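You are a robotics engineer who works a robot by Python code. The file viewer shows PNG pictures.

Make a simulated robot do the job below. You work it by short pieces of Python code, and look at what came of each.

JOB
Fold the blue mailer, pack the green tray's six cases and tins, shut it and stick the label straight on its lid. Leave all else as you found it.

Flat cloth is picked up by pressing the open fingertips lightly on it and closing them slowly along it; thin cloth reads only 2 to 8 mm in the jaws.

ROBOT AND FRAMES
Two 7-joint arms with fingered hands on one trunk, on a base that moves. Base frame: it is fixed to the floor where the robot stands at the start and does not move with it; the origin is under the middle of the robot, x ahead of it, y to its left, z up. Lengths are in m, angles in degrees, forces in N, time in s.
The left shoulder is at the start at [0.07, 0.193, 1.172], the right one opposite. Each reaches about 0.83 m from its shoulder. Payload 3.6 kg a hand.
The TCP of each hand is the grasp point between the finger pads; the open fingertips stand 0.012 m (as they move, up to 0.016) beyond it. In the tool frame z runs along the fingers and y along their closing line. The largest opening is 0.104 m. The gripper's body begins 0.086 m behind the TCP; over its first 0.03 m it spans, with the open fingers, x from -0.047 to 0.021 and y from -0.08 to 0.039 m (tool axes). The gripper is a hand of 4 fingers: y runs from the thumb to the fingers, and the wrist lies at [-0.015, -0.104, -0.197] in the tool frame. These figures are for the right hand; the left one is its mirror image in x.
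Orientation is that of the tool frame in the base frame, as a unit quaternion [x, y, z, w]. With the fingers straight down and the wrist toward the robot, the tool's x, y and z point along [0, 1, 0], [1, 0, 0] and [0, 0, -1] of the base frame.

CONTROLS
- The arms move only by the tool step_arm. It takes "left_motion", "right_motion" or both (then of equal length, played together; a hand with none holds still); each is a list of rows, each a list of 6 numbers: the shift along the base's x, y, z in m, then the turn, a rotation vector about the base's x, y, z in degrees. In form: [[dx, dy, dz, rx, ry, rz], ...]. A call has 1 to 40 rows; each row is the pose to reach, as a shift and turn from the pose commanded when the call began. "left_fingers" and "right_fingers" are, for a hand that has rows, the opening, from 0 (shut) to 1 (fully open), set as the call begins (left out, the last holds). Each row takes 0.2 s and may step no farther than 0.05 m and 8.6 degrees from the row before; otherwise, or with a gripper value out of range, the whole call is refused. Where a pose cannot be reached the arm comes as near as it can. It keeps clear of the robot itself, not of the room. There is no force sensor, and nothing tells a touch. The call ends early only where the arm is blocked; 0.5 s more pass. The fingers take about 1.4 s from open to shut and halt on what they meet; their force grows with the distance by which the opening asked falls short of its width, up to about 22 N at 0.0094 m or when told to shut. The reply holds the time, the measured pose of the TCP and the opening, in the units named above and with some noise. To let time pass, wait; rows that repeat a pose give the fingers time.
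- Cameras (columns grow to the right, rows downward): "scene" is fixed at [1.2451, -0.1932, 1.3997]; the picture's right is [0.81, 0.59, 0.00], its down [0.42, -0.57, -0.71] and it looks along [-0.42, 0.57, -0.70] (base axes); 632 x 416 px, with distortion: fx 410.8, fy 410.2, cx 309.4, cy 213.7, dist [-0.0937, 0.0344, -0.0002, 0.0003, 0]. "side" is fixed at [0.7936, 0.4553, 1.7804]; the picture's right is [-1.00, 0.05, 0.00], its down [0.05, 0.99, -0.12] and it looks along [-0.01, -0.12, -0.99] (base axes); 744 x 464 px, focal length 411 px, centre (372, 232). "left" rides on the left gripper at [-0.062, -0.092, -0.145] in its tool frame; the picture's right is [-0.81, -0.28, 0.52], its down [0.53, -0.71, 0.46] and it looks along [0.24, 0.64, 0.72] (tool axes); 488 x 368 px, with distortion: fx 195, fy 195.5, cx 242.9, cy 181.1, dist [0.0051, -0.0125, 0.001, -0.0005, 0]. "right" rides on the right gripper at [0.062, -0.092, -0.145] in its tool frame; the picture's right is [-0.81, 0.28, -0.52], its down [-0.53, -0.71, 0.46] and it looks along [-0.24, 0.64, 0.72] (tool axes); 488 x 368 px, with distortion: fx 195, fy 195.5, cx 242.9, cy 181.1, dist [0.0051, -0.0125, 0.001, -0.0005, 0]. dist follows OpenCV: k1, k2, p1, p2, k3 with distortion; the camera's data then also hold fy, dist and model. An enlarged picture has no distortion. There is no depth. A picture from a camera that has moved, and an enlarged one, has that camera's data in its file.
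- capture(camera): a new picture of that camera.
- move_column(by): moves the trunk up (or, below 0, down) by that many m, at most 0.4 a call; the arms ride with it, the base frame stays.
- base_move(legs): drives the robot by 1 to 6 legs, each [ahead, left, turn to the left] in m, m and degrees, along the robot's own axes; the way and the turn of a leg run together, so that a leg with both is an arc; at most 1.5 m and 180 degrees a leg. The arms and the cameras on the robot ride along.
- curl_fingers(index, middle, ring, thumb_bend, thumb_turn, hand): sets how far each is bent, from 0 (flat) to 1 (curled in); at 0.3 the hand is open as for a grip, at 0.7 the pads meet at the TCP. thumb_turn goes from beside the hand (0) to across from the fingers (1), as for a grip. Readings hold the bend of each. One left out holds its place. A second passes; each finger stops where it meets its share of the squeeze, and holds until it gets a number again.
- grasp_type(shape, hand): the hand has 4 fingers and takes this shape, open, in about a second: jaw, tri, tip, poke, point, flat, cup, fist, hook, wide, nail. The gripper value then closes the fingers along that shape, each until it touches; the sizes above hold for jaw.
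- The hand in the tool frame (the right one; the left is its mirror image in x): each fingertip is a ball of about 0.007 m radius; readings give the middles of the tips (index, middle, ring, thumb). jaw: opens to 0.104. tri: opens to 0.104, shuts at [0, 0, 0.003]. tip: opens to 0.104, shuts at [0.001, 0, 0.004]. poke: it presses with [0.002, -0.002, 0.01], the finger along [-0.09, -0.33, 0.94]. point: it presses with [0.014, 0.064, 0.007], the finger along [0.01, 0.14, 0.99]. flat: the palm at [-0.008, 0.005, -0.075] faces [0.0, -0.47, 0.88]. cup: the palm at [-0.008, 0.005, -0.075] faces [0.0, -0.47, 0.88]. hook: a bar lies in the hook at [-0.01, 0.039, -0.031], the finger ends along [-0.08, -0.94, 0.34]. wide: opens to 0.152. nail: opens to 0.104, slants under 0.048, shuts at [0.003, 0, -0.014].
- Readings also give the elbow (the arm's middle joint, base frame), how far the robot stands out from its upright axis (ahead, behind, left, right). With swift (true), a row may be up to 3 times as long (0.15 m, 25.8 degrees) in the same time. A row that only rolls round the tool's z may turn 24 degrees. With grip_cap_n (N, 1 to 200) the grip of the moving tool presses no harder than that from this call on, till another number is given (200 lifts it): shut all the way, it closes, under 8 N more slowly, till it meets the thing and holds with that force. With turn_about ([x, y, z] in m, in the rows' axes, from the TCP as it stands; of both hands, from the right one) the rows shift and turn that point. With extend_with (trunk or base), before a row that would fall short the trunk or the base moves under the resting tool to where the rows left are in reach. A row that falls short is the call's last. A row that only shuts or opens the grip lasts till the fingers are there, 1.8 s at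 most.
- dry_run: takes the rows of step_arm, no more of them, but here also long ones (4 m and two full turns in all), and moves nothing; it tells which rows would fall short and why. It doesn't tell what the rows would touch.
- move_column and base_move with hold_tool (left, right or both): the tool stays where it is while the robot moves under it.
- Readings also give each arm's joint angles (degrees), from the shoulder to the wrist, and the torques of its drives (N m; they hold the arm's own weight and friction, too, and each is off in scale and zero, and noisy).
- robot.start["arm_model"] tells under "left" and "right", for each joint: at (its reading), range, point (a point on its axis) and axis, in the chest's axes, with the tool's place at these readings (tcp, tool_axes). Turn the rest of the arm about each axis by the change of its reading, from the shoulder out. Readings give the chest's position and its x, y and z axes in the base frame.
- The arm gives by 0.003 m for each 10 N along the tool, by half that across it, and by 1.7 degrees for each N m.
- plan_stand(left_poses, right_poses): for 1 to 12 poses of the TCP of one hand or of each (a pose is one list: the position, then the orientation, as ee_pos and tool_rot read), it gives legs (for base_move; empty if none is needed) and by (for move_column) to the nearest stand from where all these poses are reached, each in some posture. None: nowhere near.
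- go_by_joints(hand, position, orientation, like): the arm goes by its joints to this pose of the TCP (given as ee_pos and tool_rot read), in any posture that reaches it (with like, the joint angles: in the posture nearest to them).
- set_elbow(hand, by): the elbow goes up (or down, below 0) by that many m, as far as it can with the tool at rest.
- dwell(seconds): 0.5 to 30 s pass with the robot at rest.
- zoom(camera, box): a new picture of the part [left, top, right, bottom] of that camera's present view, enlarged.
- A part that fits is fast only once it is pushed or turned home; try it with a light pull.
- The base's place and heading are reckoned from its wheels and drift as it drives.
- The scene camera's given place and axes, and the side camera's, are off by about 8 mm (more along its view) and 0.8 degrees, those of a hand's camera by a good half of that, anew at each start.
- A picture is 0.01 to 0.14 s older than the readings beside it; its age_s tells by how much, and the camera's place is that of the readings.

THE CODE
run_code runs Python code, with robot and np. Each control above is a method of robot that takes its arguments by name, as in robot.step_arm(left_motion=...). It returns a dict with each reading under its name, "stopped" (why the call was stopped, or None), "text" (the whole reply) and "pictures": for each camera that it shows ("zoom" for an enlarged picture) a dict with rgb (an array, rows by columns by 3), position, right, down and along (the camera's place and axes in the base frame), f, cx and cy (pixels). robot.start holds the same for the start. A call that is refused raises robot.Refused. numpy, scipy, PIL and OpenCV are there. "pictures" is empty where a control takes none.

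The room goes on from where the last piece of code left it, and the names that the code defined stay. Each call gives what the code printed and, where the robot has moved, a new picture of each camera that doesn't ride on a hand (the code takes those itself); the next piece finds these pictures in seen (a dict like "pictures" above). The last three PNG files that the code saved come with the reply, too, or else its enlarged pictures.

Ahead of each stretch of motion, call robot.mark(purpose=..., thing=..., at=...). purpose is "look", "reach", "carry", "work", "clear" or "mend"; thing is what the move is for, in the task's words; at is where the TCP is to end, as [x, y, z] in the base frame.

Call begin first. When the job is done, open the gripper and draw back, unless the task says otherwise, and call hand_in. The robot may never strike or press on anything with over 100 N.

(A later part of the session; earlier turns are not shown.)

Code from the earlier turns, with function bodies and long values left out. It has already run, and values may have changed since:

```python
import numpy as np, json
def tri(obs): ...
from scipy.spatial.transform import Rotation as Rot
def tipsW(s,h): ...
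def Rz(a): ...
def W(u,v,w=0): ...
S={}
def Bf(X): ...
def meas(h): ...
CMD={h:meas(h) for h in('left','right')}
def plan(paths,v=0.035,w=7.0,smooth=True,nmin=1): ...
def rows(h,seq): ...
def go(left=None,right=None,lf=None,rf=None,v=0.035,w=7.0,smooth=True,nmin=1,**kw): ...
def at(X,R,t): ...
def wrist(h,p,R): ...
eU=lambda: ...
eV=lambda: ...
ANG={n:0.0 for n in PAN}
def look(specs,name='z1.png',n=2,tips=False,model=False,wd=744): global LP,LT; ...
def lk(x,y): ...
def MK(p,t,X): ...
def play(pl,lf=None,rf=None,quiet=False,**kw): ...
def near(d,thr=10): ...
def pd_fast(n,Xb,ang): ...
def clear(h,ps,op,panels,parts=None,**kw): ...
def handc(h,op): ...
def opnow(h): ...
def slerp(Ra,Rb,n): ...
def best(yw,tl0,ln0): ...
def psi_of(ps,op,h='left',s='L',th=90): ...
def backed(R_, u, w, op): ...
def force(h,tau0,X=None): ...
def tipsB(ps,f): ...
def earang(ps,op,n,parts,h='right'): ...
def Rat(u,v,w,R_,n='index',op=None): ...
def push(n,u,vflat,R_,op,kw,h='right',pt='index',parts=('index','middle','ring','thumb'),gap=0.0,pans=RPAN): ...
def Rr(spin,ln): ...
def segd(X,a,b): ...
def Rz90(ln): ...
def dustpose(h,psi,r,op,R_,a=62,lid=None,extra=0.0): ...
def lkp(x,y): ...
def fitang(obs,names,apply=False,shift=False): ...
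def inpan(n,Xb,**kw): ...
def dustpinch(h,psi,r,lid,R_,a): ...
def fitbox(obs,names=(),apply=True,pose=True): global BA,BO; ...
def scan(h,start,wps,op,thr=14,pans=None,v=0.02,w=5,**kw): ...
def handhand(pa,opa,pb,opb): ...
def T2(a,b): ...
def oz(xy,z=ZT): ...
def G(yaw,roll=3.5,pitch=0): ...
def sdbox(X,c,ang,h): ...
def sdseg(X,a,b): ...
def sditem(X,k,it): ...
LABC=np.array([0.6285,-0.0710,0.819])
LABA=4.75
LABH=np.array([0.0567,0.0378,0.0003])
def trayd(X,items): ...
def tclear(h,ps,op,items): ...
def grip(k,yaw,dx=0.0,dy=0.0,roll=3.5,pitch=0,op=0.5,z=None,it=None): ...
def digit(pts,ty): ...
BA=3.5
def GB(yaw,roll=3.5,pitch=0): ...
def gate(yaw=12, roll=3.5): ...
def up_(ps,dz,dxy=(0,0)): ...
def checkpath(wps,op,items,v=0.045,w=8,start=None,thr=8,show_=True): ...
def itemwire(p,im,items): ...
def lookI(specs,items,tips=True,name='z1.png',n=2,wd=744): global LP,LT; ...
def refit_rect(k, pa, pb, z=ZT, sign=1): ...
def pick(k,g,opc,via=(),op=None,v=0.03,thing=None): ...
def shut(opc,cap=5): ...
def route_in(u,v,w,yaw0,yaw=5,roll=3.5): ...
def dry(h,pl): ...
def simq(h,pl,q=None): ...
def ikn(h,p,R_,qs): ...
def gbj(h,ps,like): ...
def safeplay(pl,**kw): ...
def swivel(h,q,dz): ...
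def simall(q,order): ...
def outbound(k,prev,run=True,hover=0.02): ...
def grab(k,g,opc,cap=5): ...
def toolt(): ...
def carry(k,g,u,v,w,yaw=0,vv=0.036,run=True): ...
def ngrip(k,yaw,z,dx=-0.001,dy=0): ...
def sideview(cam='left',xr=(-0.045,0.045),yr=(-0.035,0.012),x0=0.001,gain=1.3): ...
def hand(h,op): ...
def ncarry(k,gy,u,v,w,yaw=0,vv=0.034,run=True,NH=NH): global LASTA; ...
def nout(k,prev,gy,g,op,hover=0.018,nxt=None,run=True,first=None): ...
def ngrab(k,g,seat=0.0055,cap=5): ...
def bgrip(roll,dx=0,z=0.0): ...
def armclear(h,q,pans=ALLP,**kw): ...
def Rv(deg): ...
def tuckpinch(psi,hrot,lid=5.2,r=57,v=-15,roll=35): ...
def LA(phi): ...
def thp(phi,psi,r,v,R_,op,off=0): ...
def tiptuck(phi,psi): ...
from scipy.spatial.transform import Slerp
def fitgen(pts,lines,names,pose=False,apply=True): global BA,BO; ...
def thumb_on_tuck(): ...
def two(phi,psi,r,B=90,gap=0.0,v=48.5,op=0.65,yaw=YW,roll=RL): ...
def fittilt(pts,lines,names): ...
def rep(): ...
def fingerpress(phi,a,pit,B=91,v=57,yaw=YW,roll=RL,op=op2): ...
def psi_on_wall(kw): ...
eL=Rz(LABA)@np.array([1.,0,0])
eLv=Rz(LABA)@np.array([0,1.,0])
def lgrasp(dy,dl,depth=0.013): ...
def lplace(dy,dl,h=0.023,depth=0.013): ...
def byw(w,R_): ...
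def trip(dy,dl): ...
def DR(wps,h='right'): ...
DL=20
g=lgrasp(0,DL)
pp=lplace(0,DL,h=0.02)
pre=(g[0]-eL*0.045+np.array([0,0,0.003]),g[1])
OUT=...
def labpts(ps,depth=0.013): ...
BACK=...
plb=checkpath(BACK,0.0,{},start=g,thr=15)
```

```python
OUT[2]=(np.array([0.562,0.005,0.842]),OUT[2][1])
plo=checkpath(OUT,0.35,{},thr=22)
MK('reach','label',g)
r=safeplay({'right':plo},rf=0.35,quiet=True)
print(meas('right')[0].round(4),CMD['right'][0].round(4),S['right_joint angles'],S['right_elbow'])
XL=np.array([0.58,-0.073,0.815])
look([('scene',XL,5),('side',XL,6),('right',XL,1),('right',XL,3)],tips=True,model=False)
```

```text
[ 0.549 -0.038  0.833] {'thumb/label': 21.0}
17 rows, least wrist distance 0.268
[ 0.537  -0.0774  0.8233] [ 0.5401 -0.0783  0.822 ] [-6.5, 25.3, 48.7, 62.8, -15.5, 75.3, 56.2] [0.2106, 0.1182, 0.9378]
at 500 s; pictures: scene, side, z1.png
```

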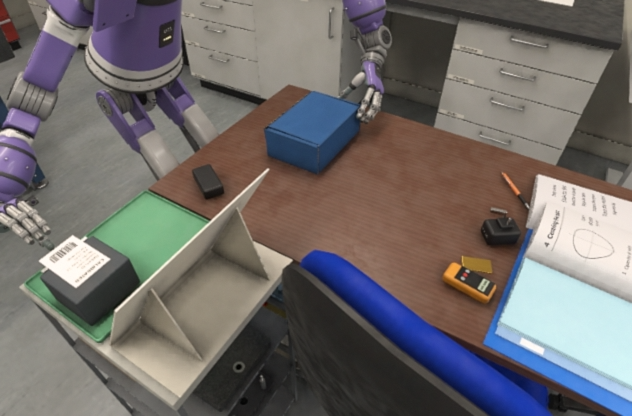

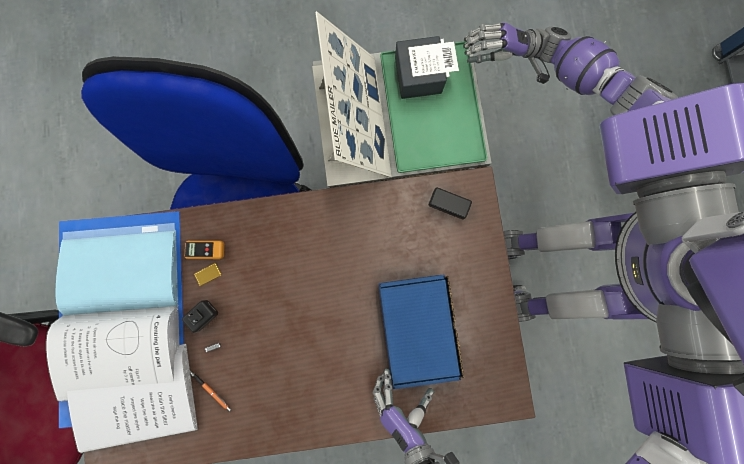

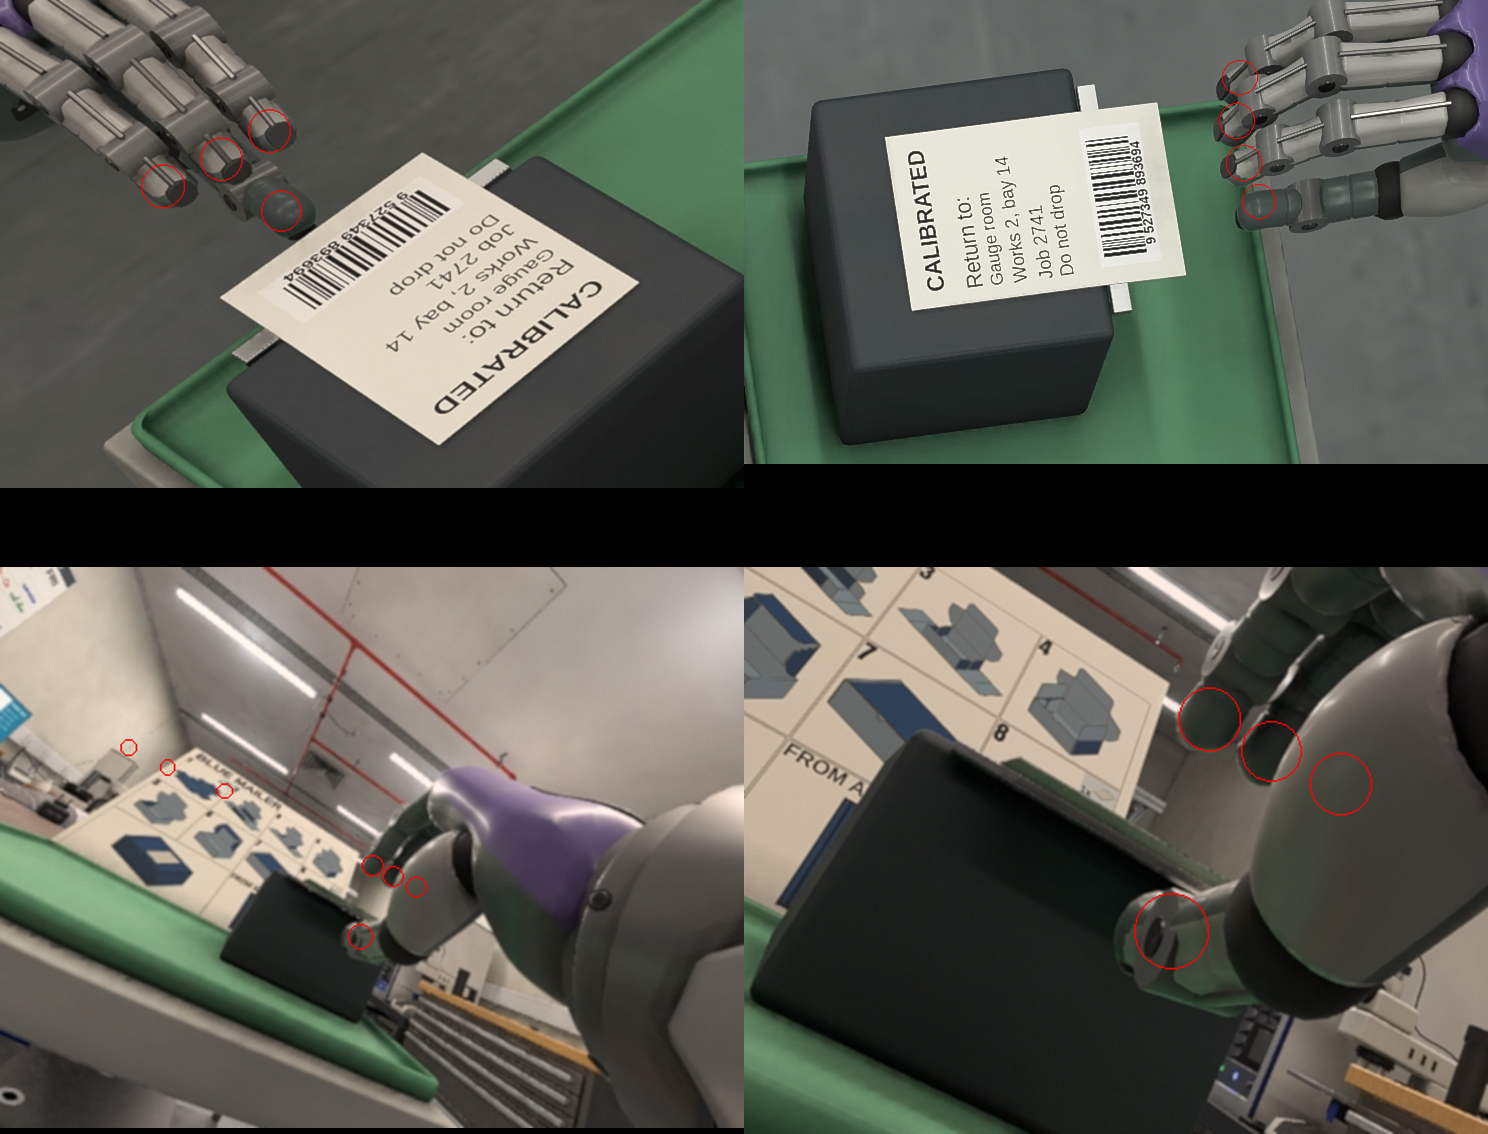

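```python
for nm,obs in (('NL',[(422,152),(1186,275),(1003,759)]),('NL2',[(422,152),(1186,275)]),('NR',[(220,297),(1158,102)]),('FL',[(639,282),(911,310)]),('FR',[(439,445),(885,137)]),('barL',[(499,159),(1132,310)]),('barR',[(231,354),(1095,85)])):
    X_,e=tri([lk(*q) for q in obs]); print(nm,X_.round(4),np.round(np.array(e)*1000,1),'along',round((X_-LABC)@eL*1000,1),round((X_-LABC)@eLv*1000,1))
print(tipsW(S,'right').round(4))
print(DR([g]+BACK))
plb=plan({'right':[g]+BACK},0.045,8,True,1)['right']; print(len(plb),DR(plb))
```

```text
NL [ 0.5686 -0.0374  0.8182] [1.1 0.7 1.5] along -56.9 38.5
NL2 [ 0.5689 -0.038   0.8189] [0.4 0.4] along -56.7 37.8
NR [ 0.5749 -0.1136  0.8187] [0.2 0.2] along -57.0 -38.0
FL [ 0.6823 -0.0285  0.8201] [0.2 0.2] along 57.2 37.9
FR [ 0.6884 -0.104   0.8197] [0.1 0.1] along 56.9 -37.9
barL [ 0.5922 -0.0241  0.8182] [0.2 0.2] along -32.3 49.8
barR [ 0.5999 -0.1234  0.8177] [0.5 0.5] along -32.9 -49.8
[[ 0.5487 -0.0701  0.8448]
 [ 0.5506 -0.0869  0.8466]
 [ 0.5484 -0.1047  0.8478]
 [ 0.5315 -0.0784  0.7994]]
OK
19 OK
at 500 s; pictures: scene, side
```

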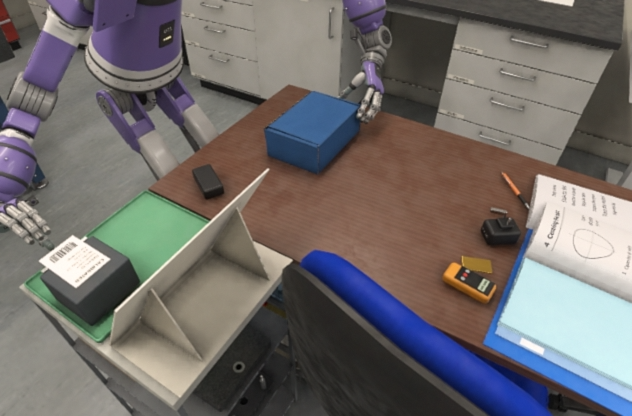

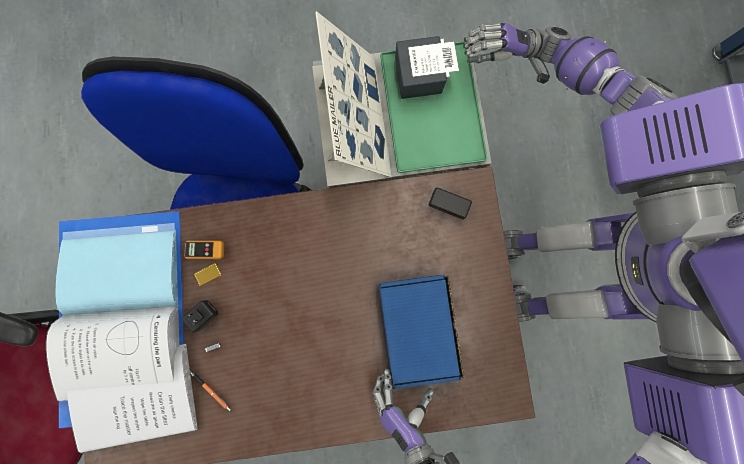

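```python
g=(LABC-eL*(LABH[0]-0.0125)+np.array([0,0,0.0007])+eLv*0.001,g[1])
MK('reach','label',g)
go(right=[g],rf=0.22,v=0.016,quiet=True)
print(meas('right')[0].round(4),g[0].round(4),((meas('right')[0]-LABC)@eL+LABH[0]))
tau0R=list(S['right_joint torques'])
look([('scene',XL,6),('side',XL,6),('right',XL,3)],tips=True,model=False)
```

```text
[ 0.583  -0.0734  0.8199] [ 0.5844 -0.0737  0.8197] 0.011157529938322586
at 501 s; pictures: scene, side, z1.png
```

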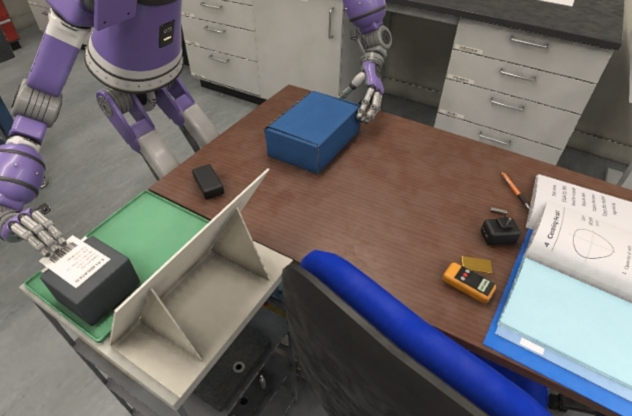

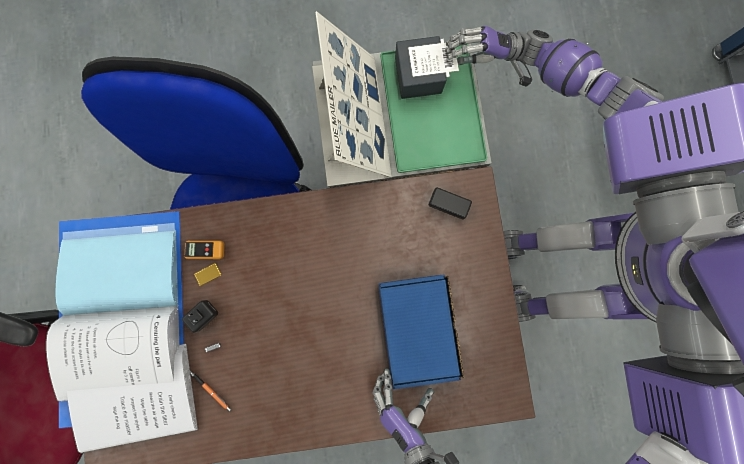

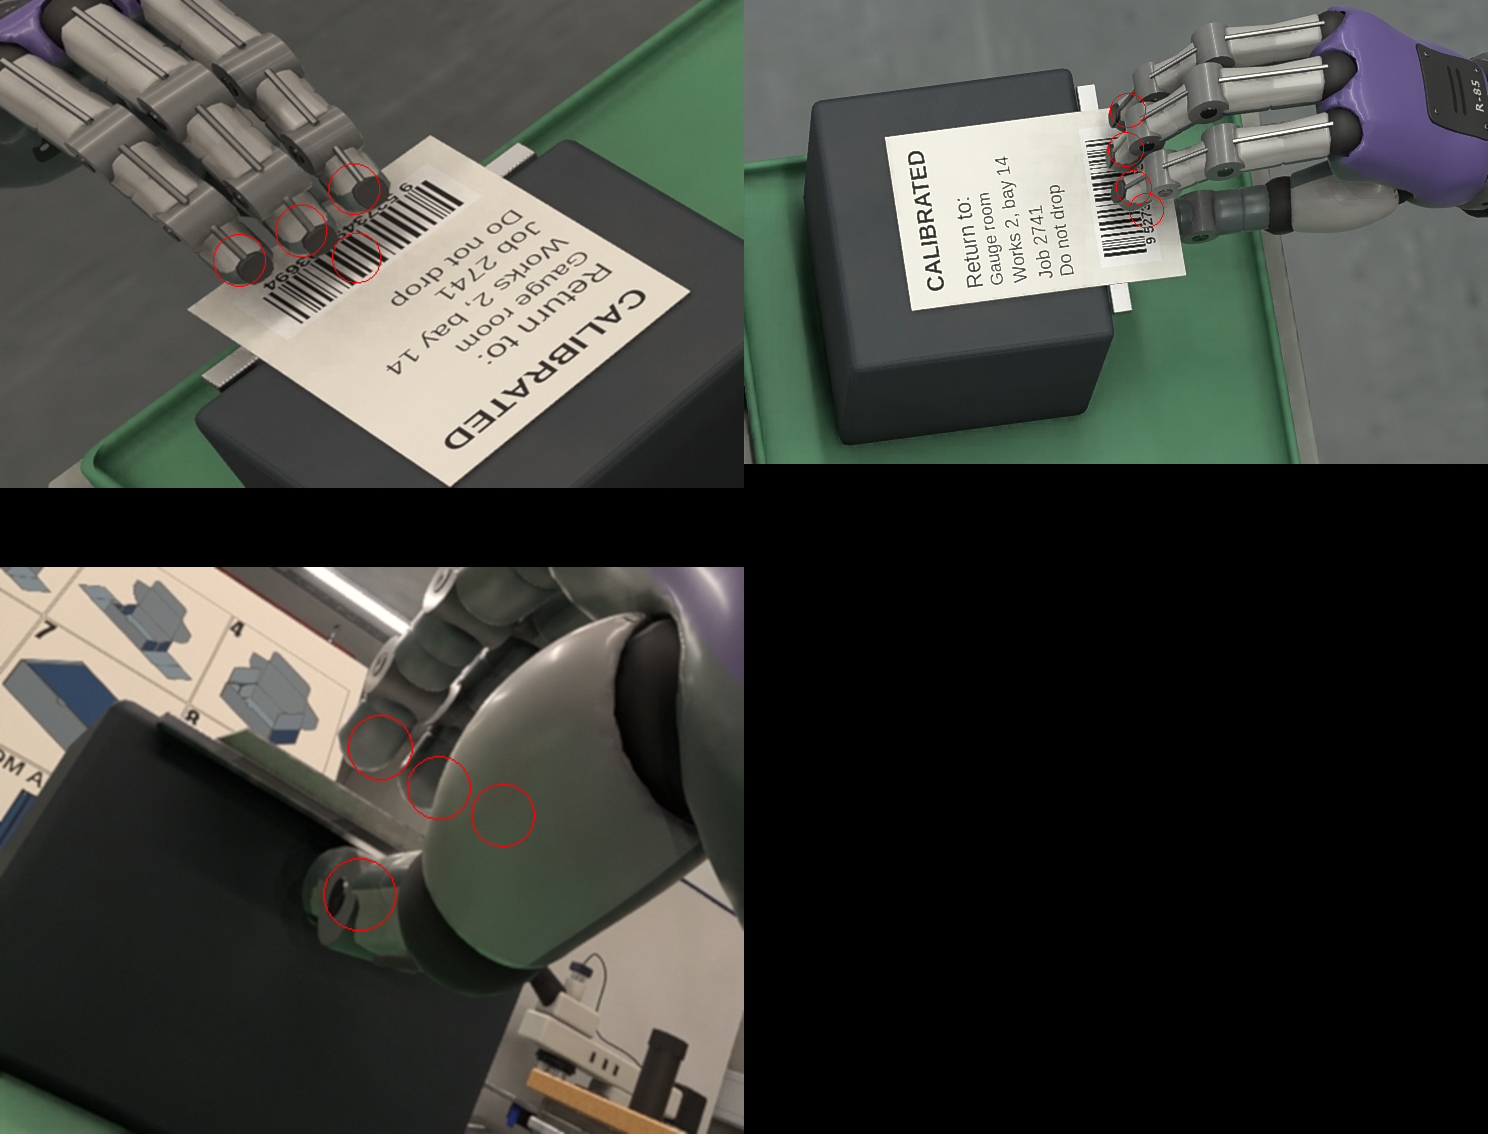

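```python
play({'right':[g]},rf=0.0,grip_cap_n=14,quiet=True)
print(S['right_opening'],S['right_fingertips'],S['right_bend'],force('right',tau0R),meas('right')[0].round(4))
look([('scene',XL,6),('side',XL,6),('right',XL,3)],tips=True,model=False)
```

```text
0.0 [[0.0055, 0.0064, 0.0038], [-0.0109, 0.0064, 0.0048], [-0.0283, 0.0049, 0.001], [0.0004, -0.0062, 0.0015]] [0.7, 0.7, 0.7, 0.7, 1.0] [ 0.1  0.1 -3. ] [ 0.5834 -0.0744  0.8198]
at 502 s; pictures: scene, side, z1.png
```

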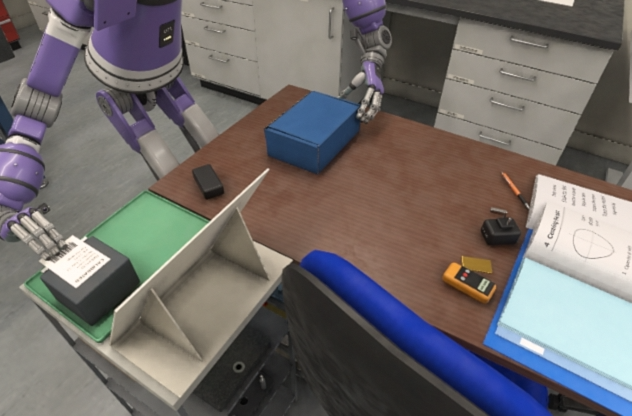

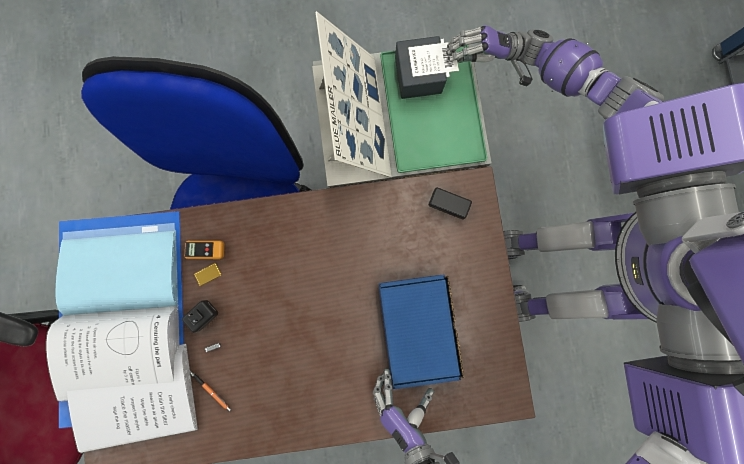

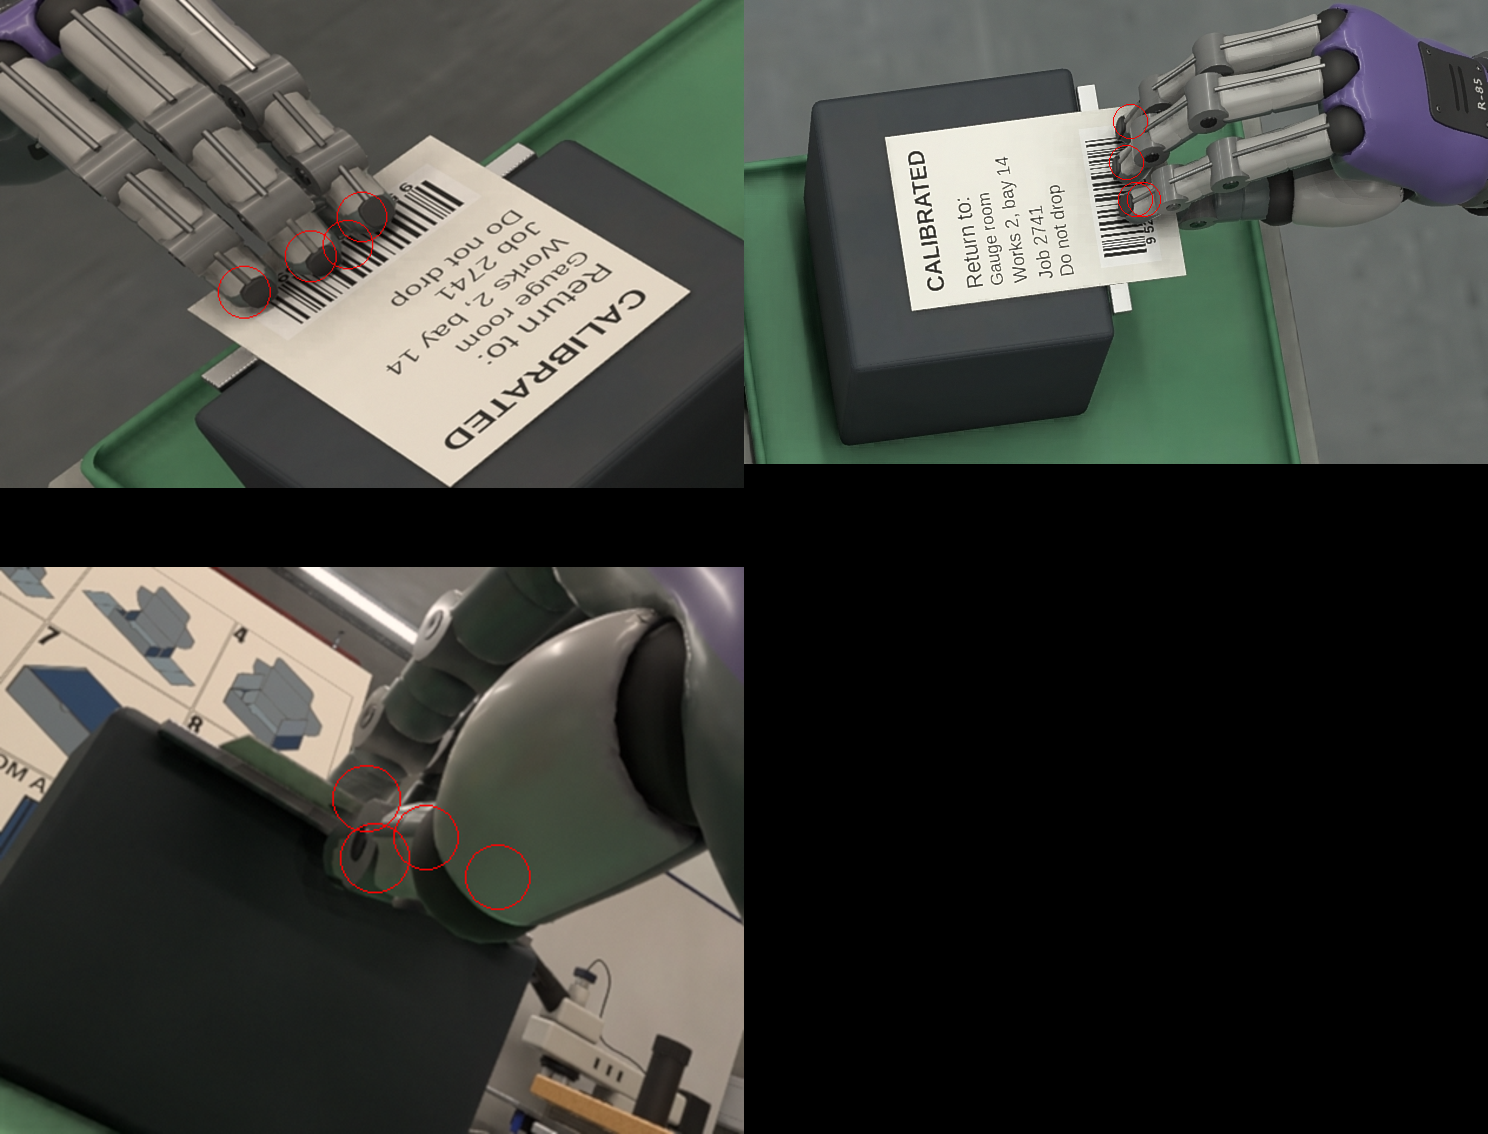

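```python
MK('carry','label',pp)
seq=[(g[0]+np.array([0,0,u_/1000])-eL*b/1000,g[1]) for u_,b in((3,1.5),(7,3.5),(13,6),(22,9),(34,11),(48,12))]
r=safeplay({'right':seq},quiet=True)
print(S['right_opening'],S['right_fingertips'],force('right',tau0R),meas('right')[0].round(4))
XL2=np.array([0.61,-0.073,0.84])
look([('scene',XL2,5),('side',XL2,6),('right',XL2,2)],tips=True,model=False)
```

```text
0.0 [[0.0055, 0.0064, 0.0038], [-0.0108, 0.0049, 0.0037], [-0.0273, 0.0031, -0.0007], [0.0015, -0.0035, 0.0021]] [-1.8 -0.4  0.7] [ 0.5733 -0.0743  0.8666]
at 504 s; pictures: scene, side, z1.png
```

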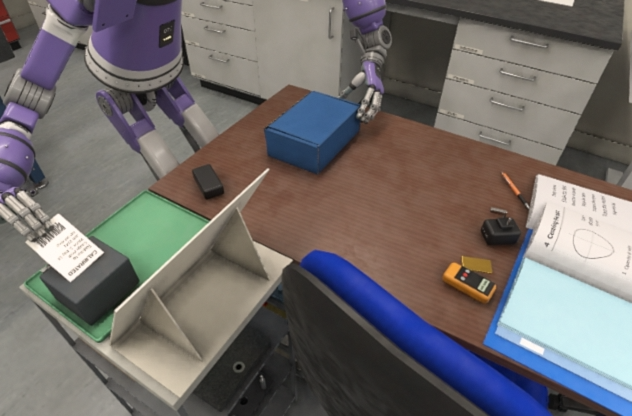

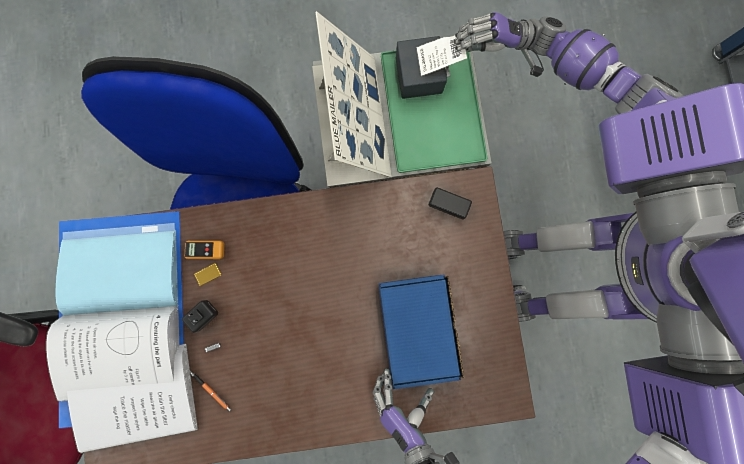

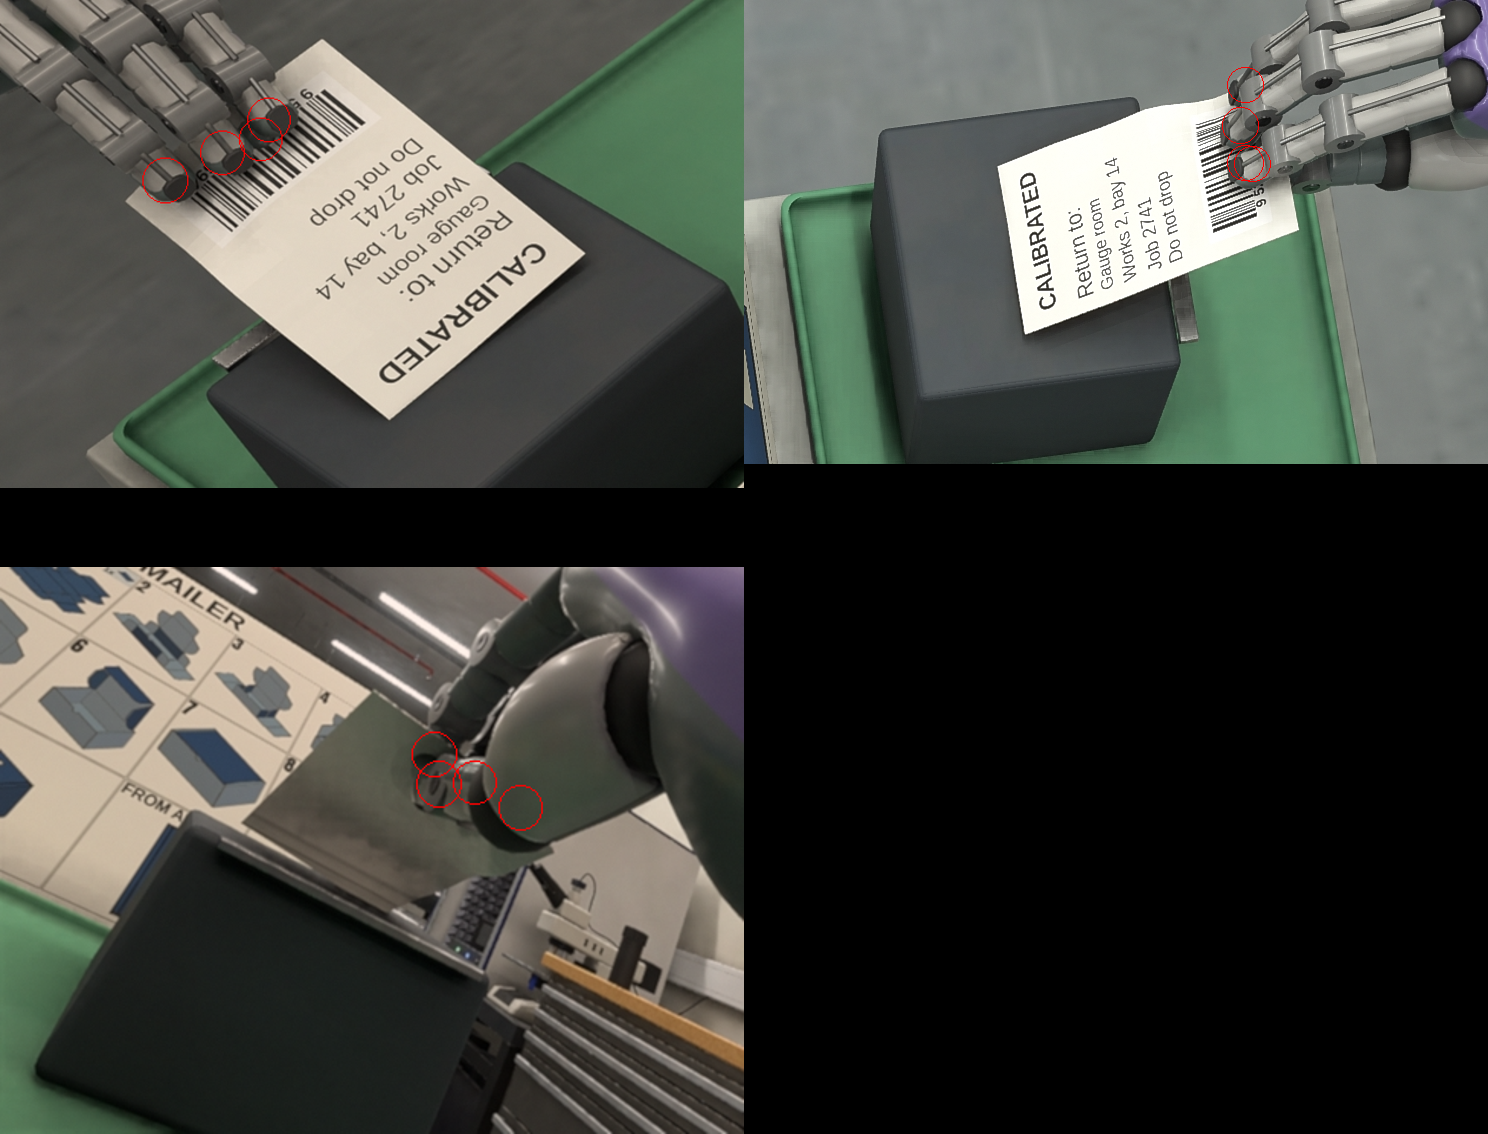

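```python
def labcorners(d):
    out={}; p_,R_=meas('right')
    for nm,obs in d.items():
        X_,e=tri([lk(*q) for q in obs]); out[nm]=X_; print(nm,X_.round(4),np.round(np.array(e)*1000,1),'tool',(R_.T@(X_-p_)*1000).round(1),'box',(Bf(X_)*1000).round(1))
    return out
LCo=labcorners({'NL':[(323,39),(1299,229),(375,690)],'NR':[(126,201),(553,853)],'FL':[(586,253),(1025,334),(242,822)],'FR':[(389,419),(997,166),(392,918)]})
d=LCo['FL']-LCo['FR']; print('far edge yaw',np.degrees(np.arctan2(-d[0],d[1])),'len',np.linalg.norm(d), 'side',np.linalg.norm(LCo['FL']-LCo['NL']))
print(DR(BACK[1:]))
```

```text
NL [ 0.5607 -0.039   0.8742] [0.4 0.4 0.8] tool [ 36.2   3.8 -11.8] box [-196.7 -608.5  132.3]
NR [ 0.5626 -0.1114  0.8602] [0.5 0.5] tool [-36.1 -10.8 -10.5] box [-200.8 -680.8  118.3]
FL [ 0.6625 -0.0278  0.8245] [0.4 0.8 1. ] tool [ 39.5  -7.4 101.3] box [ -94.4 -605.7   82.6]
FR [ 0.6676 -0.104   0.8189] [1.1 1.  1.8] tool [-36.9 -13.2 102.5] box [ -95.6 -682.2   77. ]
far edge yaw 3.829429425894654 len 0.07664931295934344 side 0.11376526203009747
OK
at 504 s; pictures: scene, side
```

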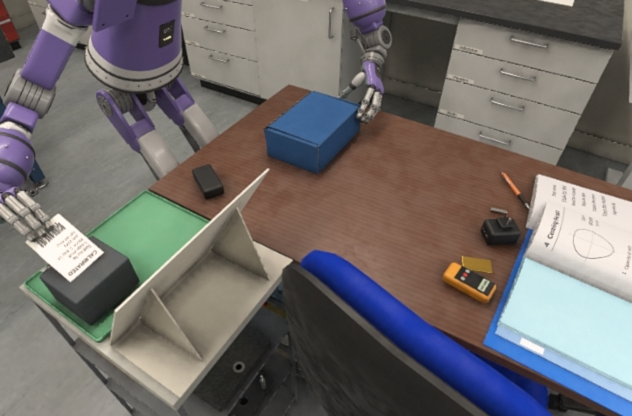

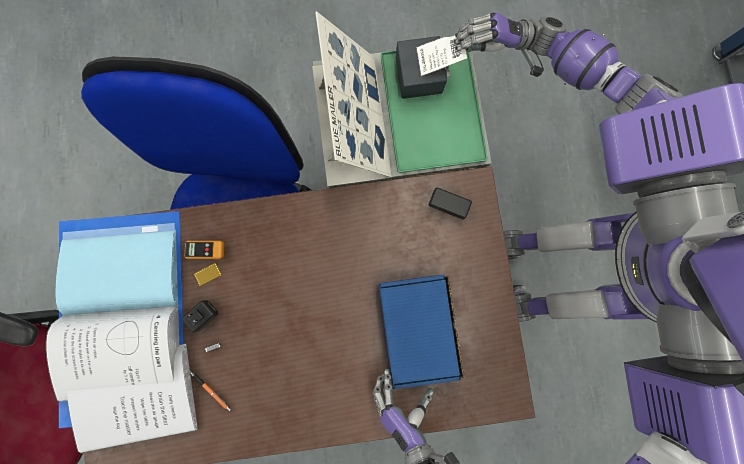

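```python
W1=[(np.array([0.575,-0.066,0.90]),Rz(LABA)@G(0,0,70)),(np.array([0.595,-0.015,0.922]),Rz(6)@G(0,0,68))]
print(DR(W1+BACK[1:]))
r=safeplay(plan({'right':W1},0.025,6,True,1),quiet=True)
print(S['right_fingertips'],meas('right')[0].round(4))
XL2=meas('right')[0]+np.array([0.04,0,-0.02])
look([('scene',XL2,5),('side',XL2,6),('right',XL2,2)],tips=True,model=False)
```

```text
OK
[[0.0055, 0.0064, 0.0038], [-0.0108, 0.0049, 0.0037], [-0.0271, 0.0007, -0.0007], [0.0015, -0.0035, 0.0021]] [ 0.5941 -0.0149  0.9236]
at 505 s; pictures: scene, side, z1.png
```

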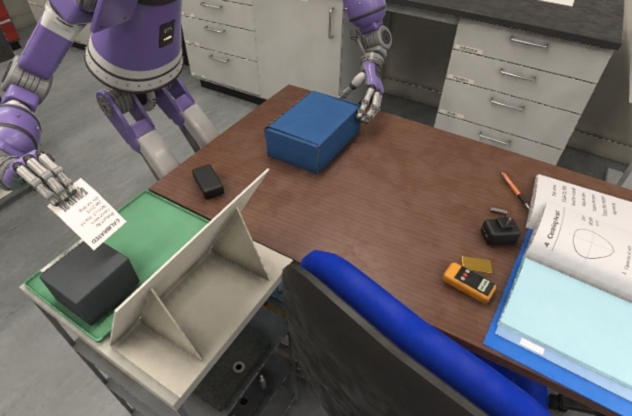

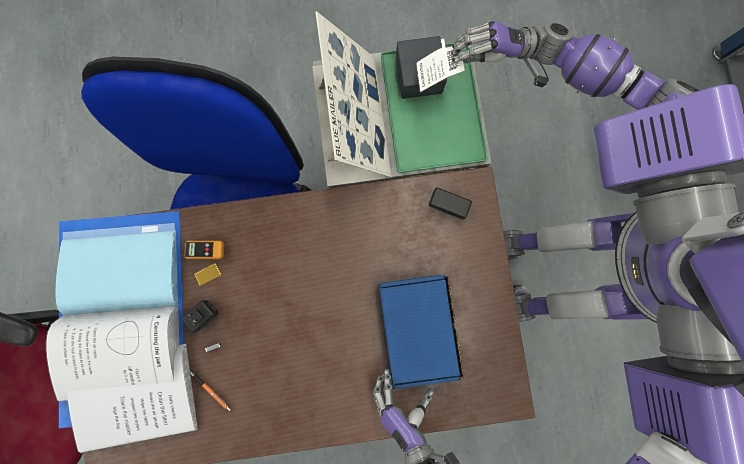

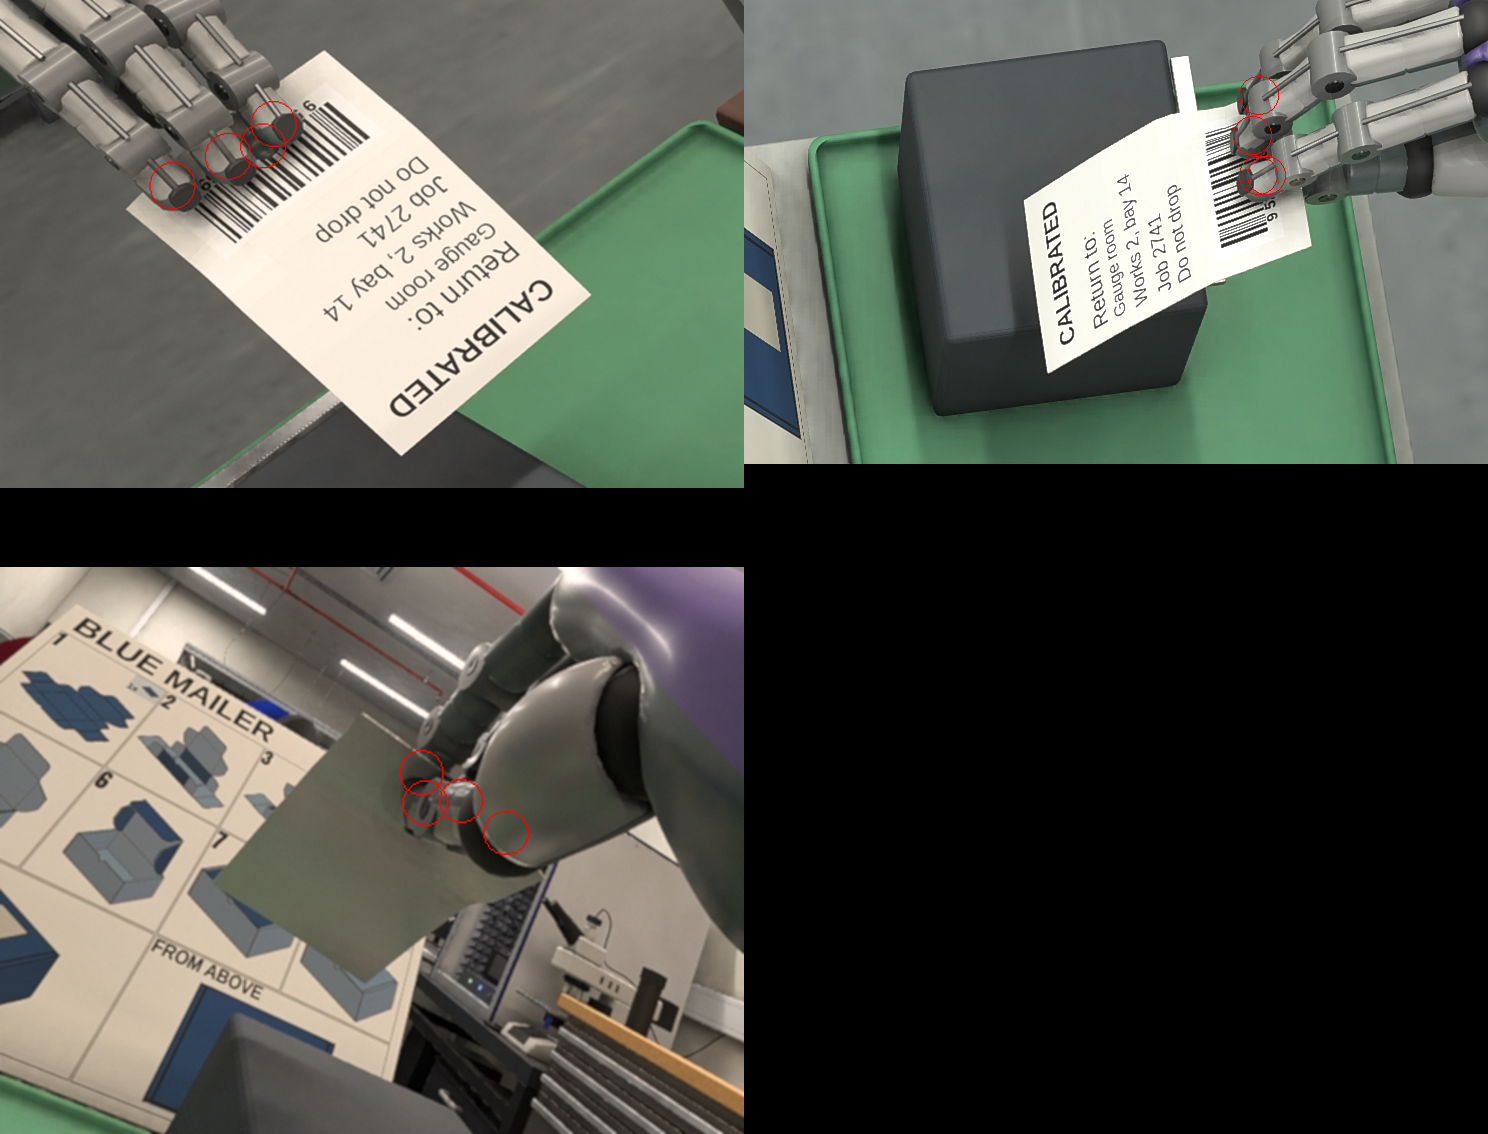

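```python
LCo=labcorners({'NL':[(325,50),(1311,246),(362,713)],'NR':[(126,209),(543,872)],'FL':[(591,295),(1047,373),(214,880)],'FR':[(402,456),(1024,200),(366,983)],'MR':[(1174,115),(455,912)]})
p_,R_=meas('right'); LT_={k:R_.T@(v-p_) for k,v in LCo.items()}
d=LCo['FL']-LCo['FR']; print('far edge yaw',np.degrees(np.arctan2(-d[0],d[1])),'roll',np.degrees(np.arcsin(d[2]/np.linalg.norm(d))))
d=LCo['NL']-LCo['NR']; print('near edge yaw',np.degrees(np.arctan2(-d[0],d[1])),'roll',np.degrees(np.arcsin(d[2]/np.linalg.norm(d))))
a=(LCo['FL']+LCo['FR']-LCo['NL']-LCo['NR'])/2; print('axis',a.round(4),np.linalg.norm(a),'yaw',np.degrees(np.arctan2(a[1],a[0])),'slope',np.degrees(np.arcsin(a[2]/np.linalg.norm(a))))
```

```text
NL [0.5829 0.0195 0.9308] [0.4 0.9 1.2] tool [ 35.3   3.7 -10.1] box [-169.7 -552.   188.9]
NR [ 0.5855 -0.0537  0.9179] [0.1 0.1] tool [-37.8  -9.8  -9.2] box [-173.2 -625.2  176. ]
FL [0.6727 0.0304 0.8639] [0.5 1.6 1.7] tool [ 38.  -24.8  98.7] box [ -79.3 -548.6  122. ]
FR [ 0.6759 -0.0445  0.8558] [0.6 0.9 1.1] tool [-36.9 -33.7  98.3] box [ -82.4 -623.5  113.9]
MR [ 0.6233 -0.0494  0.8974] [2. 2.] tool [-37.  -14.7  33.8] box [-135.2 -624.1  155.5]
far edge yaw 2.461165392447644 roll 6.19725702735105
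near edge yaw 1.96036783253518 roll 9.975582849278444
axis [ 0.0901  0.0101 -0.0645] 0.11123474354913428 yaw 6.38200174682081 slope -35.4300114491809
at 505 s; pictures: none, as the robot has not moved
```

```python
wt=(LT_['FL']-LT_['FR'])+(LT_['NL']-LT_['NR']); wt/=np.linalg.norm(wt)
ax_=np.cross(wt,[1,0,0]); RC=Rot.from_rotvec(ax_/np.linalg.norm(ax_)*np.arccos(wt[0])).as_matrix()
FM=(LT_['FL']+LT_['FR'])/2
def RL_(dl,dy=0): return Rz(BA+dy)@G(0,0,90-dl)@RC
HOV=at(W(0.0567,0,0.0822+0.012),RL_(20),FM)
print('hover',(Bf(HOV[0])*1000).round(1),{k:(Bf(HOV[0]+HOV[1]@v)*1000).round(1).tolist() for k,v in LT_.items()})
CAR=[(np.array([0.632,0.10,0.932]),RL_(25,4)),(np.array([0.675,0.27,0.938]),RL_(28,8)),(np.array([0.70,0.44,0.938]),RL_(26,7)),(HOV[0]+np.array([0,-0.025,0.028]),RL_(21,1)),HOV]
plr=checkpath(CAR,0.0,{},v=0.04,w=7,thr=15)
for ps in plr:
    X_=np.array([ps[0]+ps[1]@v for v in LT_.values()]); d=trayd(X_,{}); db=min(pd_fast(n,Bf(X_),ANG)[0].min() for n in('lid','sR','oR','F'))
    print(ps[0].round(3),'board %.0f box %.0f'%(d['board'].min()*1000,db),end=' | ')
LAY=(W(-0.043,0,0.086+0.024),RL_(17))
print(DR(plr+[LAY,(LAY[0]-eU()*0.05+[0,0,0.01],LAY[1])]))
def lowest(h,R_,op):
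    best=[]
    for k,(Q,r_) in handc(h,op).items():
        z=(Q@R_.T)[:,2]-r_; i=z.argmin(); best.append((z[i],k,Q[i]))
    return sorted(best,key=lambda b:b[0])
for yaw,roll,pit in ((-35,-25,10),(-45,-15,15),(-50,-8,20),(-45,-20,5),(-60,-8,20)):
    R_=GB(yaw,roll,pit); b=lowest('left',R_,0); P=lambda u,v,w:at(W(u,v,w),R_,b[0][2])
    wps=[(CMD['left'][0]+eU()*0.02+[0,0,0.05],CMD['left'][1]),P(0.045,0.06,0.14),P(0.04,0,0.089),P(-0.045,0,0.092),P(-0.04,0.1,0.18)]
    q=np.array(S['left_joint angles']); qq=simq('left',plan({'left':wps[:3]},0.03,6,True,1)['left'])
    print(yaw,roll,pit,[(x[1],round(x[0]*1000,1)) for x in b[:4]],DR(wps,'left'),qq[-1][0].round(),'hh %.0f'%(1000*handhand(P(0.04,0,0.089),0,LAY,0)))
```

```text
hover [-25.9   4.2 155.1] {'NL': [-35.8, 39.7, 157.0], 'NR': [-36.0, -34.6, 154.5], 'FL': [56.6, 37.7, 93.0], 'FR': [56.8, -37.7, 95.4], 'MR': [2.6, -34.7, 135.2]}
16 rows, least wrist distance 0.272
[0.608 0.022 0.926] board 118 box 396 | [0.62  0.059 0.929] board 106 box 360 | [0.631 0.097 0.932] board 95 box 324 | [0.642 0.135 0.934] board 83 box 287 | [0.652 0.173 0.936] board 72 box 250 | [0.662 0.211 0.937] board 61 box 212 | [0.671 0.25  0.938] board 53 box 175 | [0.679 0.288 0.938] board 68 box 138 | [0.686 0.327 0.938] board 97 box 103 | [0.693 0.366 0.938] board 133 box 71 | [0.698 0.405 0.938] board 170 box 48 | [0.7   0.444 0.938] board 209 box 45 | [0.695 0.483 0.937] board 245 box 45 | [0.686 0.521 0.933] board 281 box 43 | [0.68  0.56  0.925] board 317 box 39 | [0.68  0.586 0.897] board 341 box 12 | OK
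-35 -25 10 [('ring', np.float64(-17.3)), ('middle', np.float64(-13.9)), ('thumb', np.float64(-11.4)), ('index', np.float64(-6.8))] OK [-65. 126.  59. 112.  38. -10.  73.] hh 29
-45 -15 15 [('ring', np.float64(-12.2)), ('thumb', np.float64(-12.2)), ('middle', np.float64(-11.6)), ('index', np.float64(-7.2))] OK [-65. 126.  57. 113.  21. -10.  76.] hh 24
-50 -8 20 [('thumb', np.float64(-12.8)), ('middle', np.float64(-9.7)), ('ring', np.float64(-8.3)), ('index', np.float64(-7.3))] OK [-65. 127.  57. 109. -15.  -5. 103.] hh 50
-45 -20 5 [('ring', np.float64(-15.6)), ('middle', np.float64(-13.7)), ('thumb', np.float64(-10.9)), ('index', np.float64(-7.9))] OK [-46. 141.  35. 107.  40.   3.  76.] hh 30
-60 -8 20 [('thumb', np.float64(-12.8)), ('middle', np.float64(-9.7)), ('ring', np.float64(-8.3)), ('index', np.float64(-7.3))] OK [-57. 132.  46. 102.  39.  10.  49.] hh 54
at 505 s; pictures: scene, side
```

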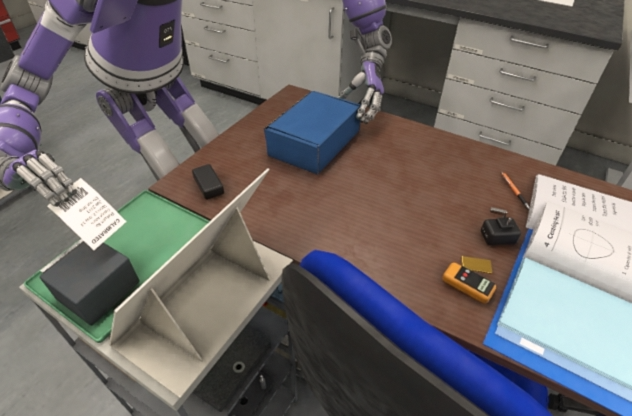

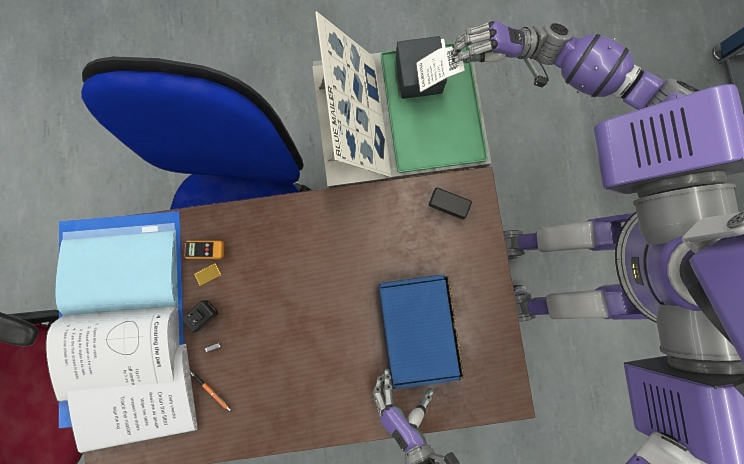

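```python
RLP=GB(-58,-14,20); bL=lowest('left',RLP,0); print([(x[1],round(x[0]*1000,1),(x[2]*1000).round().tolist()) for x in bL[:4]])
LTIP=np.array([0.0,0,0.003])     # middle of the shut fingertips
LOWZ=bL[0][0]-(RLP@LTIP)[2]       # lowest point of the shut hand, under that point
def PL(u,v,w): return at(W(u/1000,v/1000,w/1000)-[0,0,LOWZ],RLP,LTIP)
HOV=at(W(0.0567,0,0.0822+0.016),RL_(20),FM)
CAR[-1]=HOV; CAR[-2]=(HOV[0]+np.array([0,-0.03,0.022]),RL_(21,1))
plr=plan({'right':CAR},0.04,7,True,1)['right']
plr=plr[:-1]+[((plr[-2][0]*0.35+HOV[0]*0.65),HOV[1]),HOV]
l0,RL0=CMD['left']
first=[(l0+eU()*0.014+eV()*0.005+[0,0,0.022],RL0),(l0+eU()*0.021+eV()*0.008+[0,0,0.050],RL0)]
LH=PL(50,72,128)
sv=CMD['left']; CMD['left']=first[-1]
rest=plan({'left':[(l0+eU()*0.022+[0,0,0.075],Slerp([0,1],Rot.from_matrix([RL0,RLP]))(0.3).as_matrix()),LH]},0.04,7,True,len(plr)-2)['left']; CMD['left']=sv
pll=first+rest; print(len(plr),len(pll))
for i,(a_,b_) in enumerate(zip(pll,plr)):
    o_=max(0,0.9-0.14*(i+1))
    print(i,(Bf(a_[0])*1000).round(),near(clear('left',a_,o_,['B','lid','oL','sL']),14),'hh %.0f'%(1000*handhand(a_,o_,b_,0)))
print(robot.dry_run(left_motion=rows('left',pll),right_motion=rows('right',plr))['text'][:200])
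```

```text
[('thumb', np.float64(-12.7), [-0.0, -8.0, 3.0]), ('ring', np.float64(-11.1), [28.0, 7.0, -0.0]), ('middle', np.float64(-10.8), [11.0, 7.0, 4.0]), ('index', np.float64(-6.7), [-6.0, 7.0, 4.0])]
17 17
0 [ 56. 123.  86.] {'index/B': 11.7, 'index/lid': 11.7} hh 673
1 [ 63. 126. 114.] {} hh 638
2 [ 63. 125. 122.] {} hh 598
3 [ 64. 123. 129.] {} hh 558
4 [ 64. 121. 135.] {} hh 518
5 [ 64. 119. 139.] {} hh 479
6 [ 64. 117. 140.] {} hh 439
7 [ 63. 114. 140.] {} hh 397
8 [ 63. 111. 140.] {} hh 355
9 [ 62. 107. 140.] {} hh 312
10 [ 61. 104. 140.] {} hh 269
11 [ 60.  99. 140.] {} hh 227
12 [ 58.  95. 141.] {} hh 186
13 [ 56.  90. 141.] {} hh 149
14 [ 54.  85. 141.] {} hh 114
15 [ 52.  79. 141.] {} hh 90
16 [ 50.  73. 141.] {} hh 75
every row is in reach
left fingertips at the last pose, as now bent (base frame): [[0.779, 0.618, 0.899], [0.793, 0.628, 0.895], [0.806, 0.639, 0.893], [0.715, 0.697, 0.862]]
right fingertips at the l
at 505 s; pictures: scene, side
```

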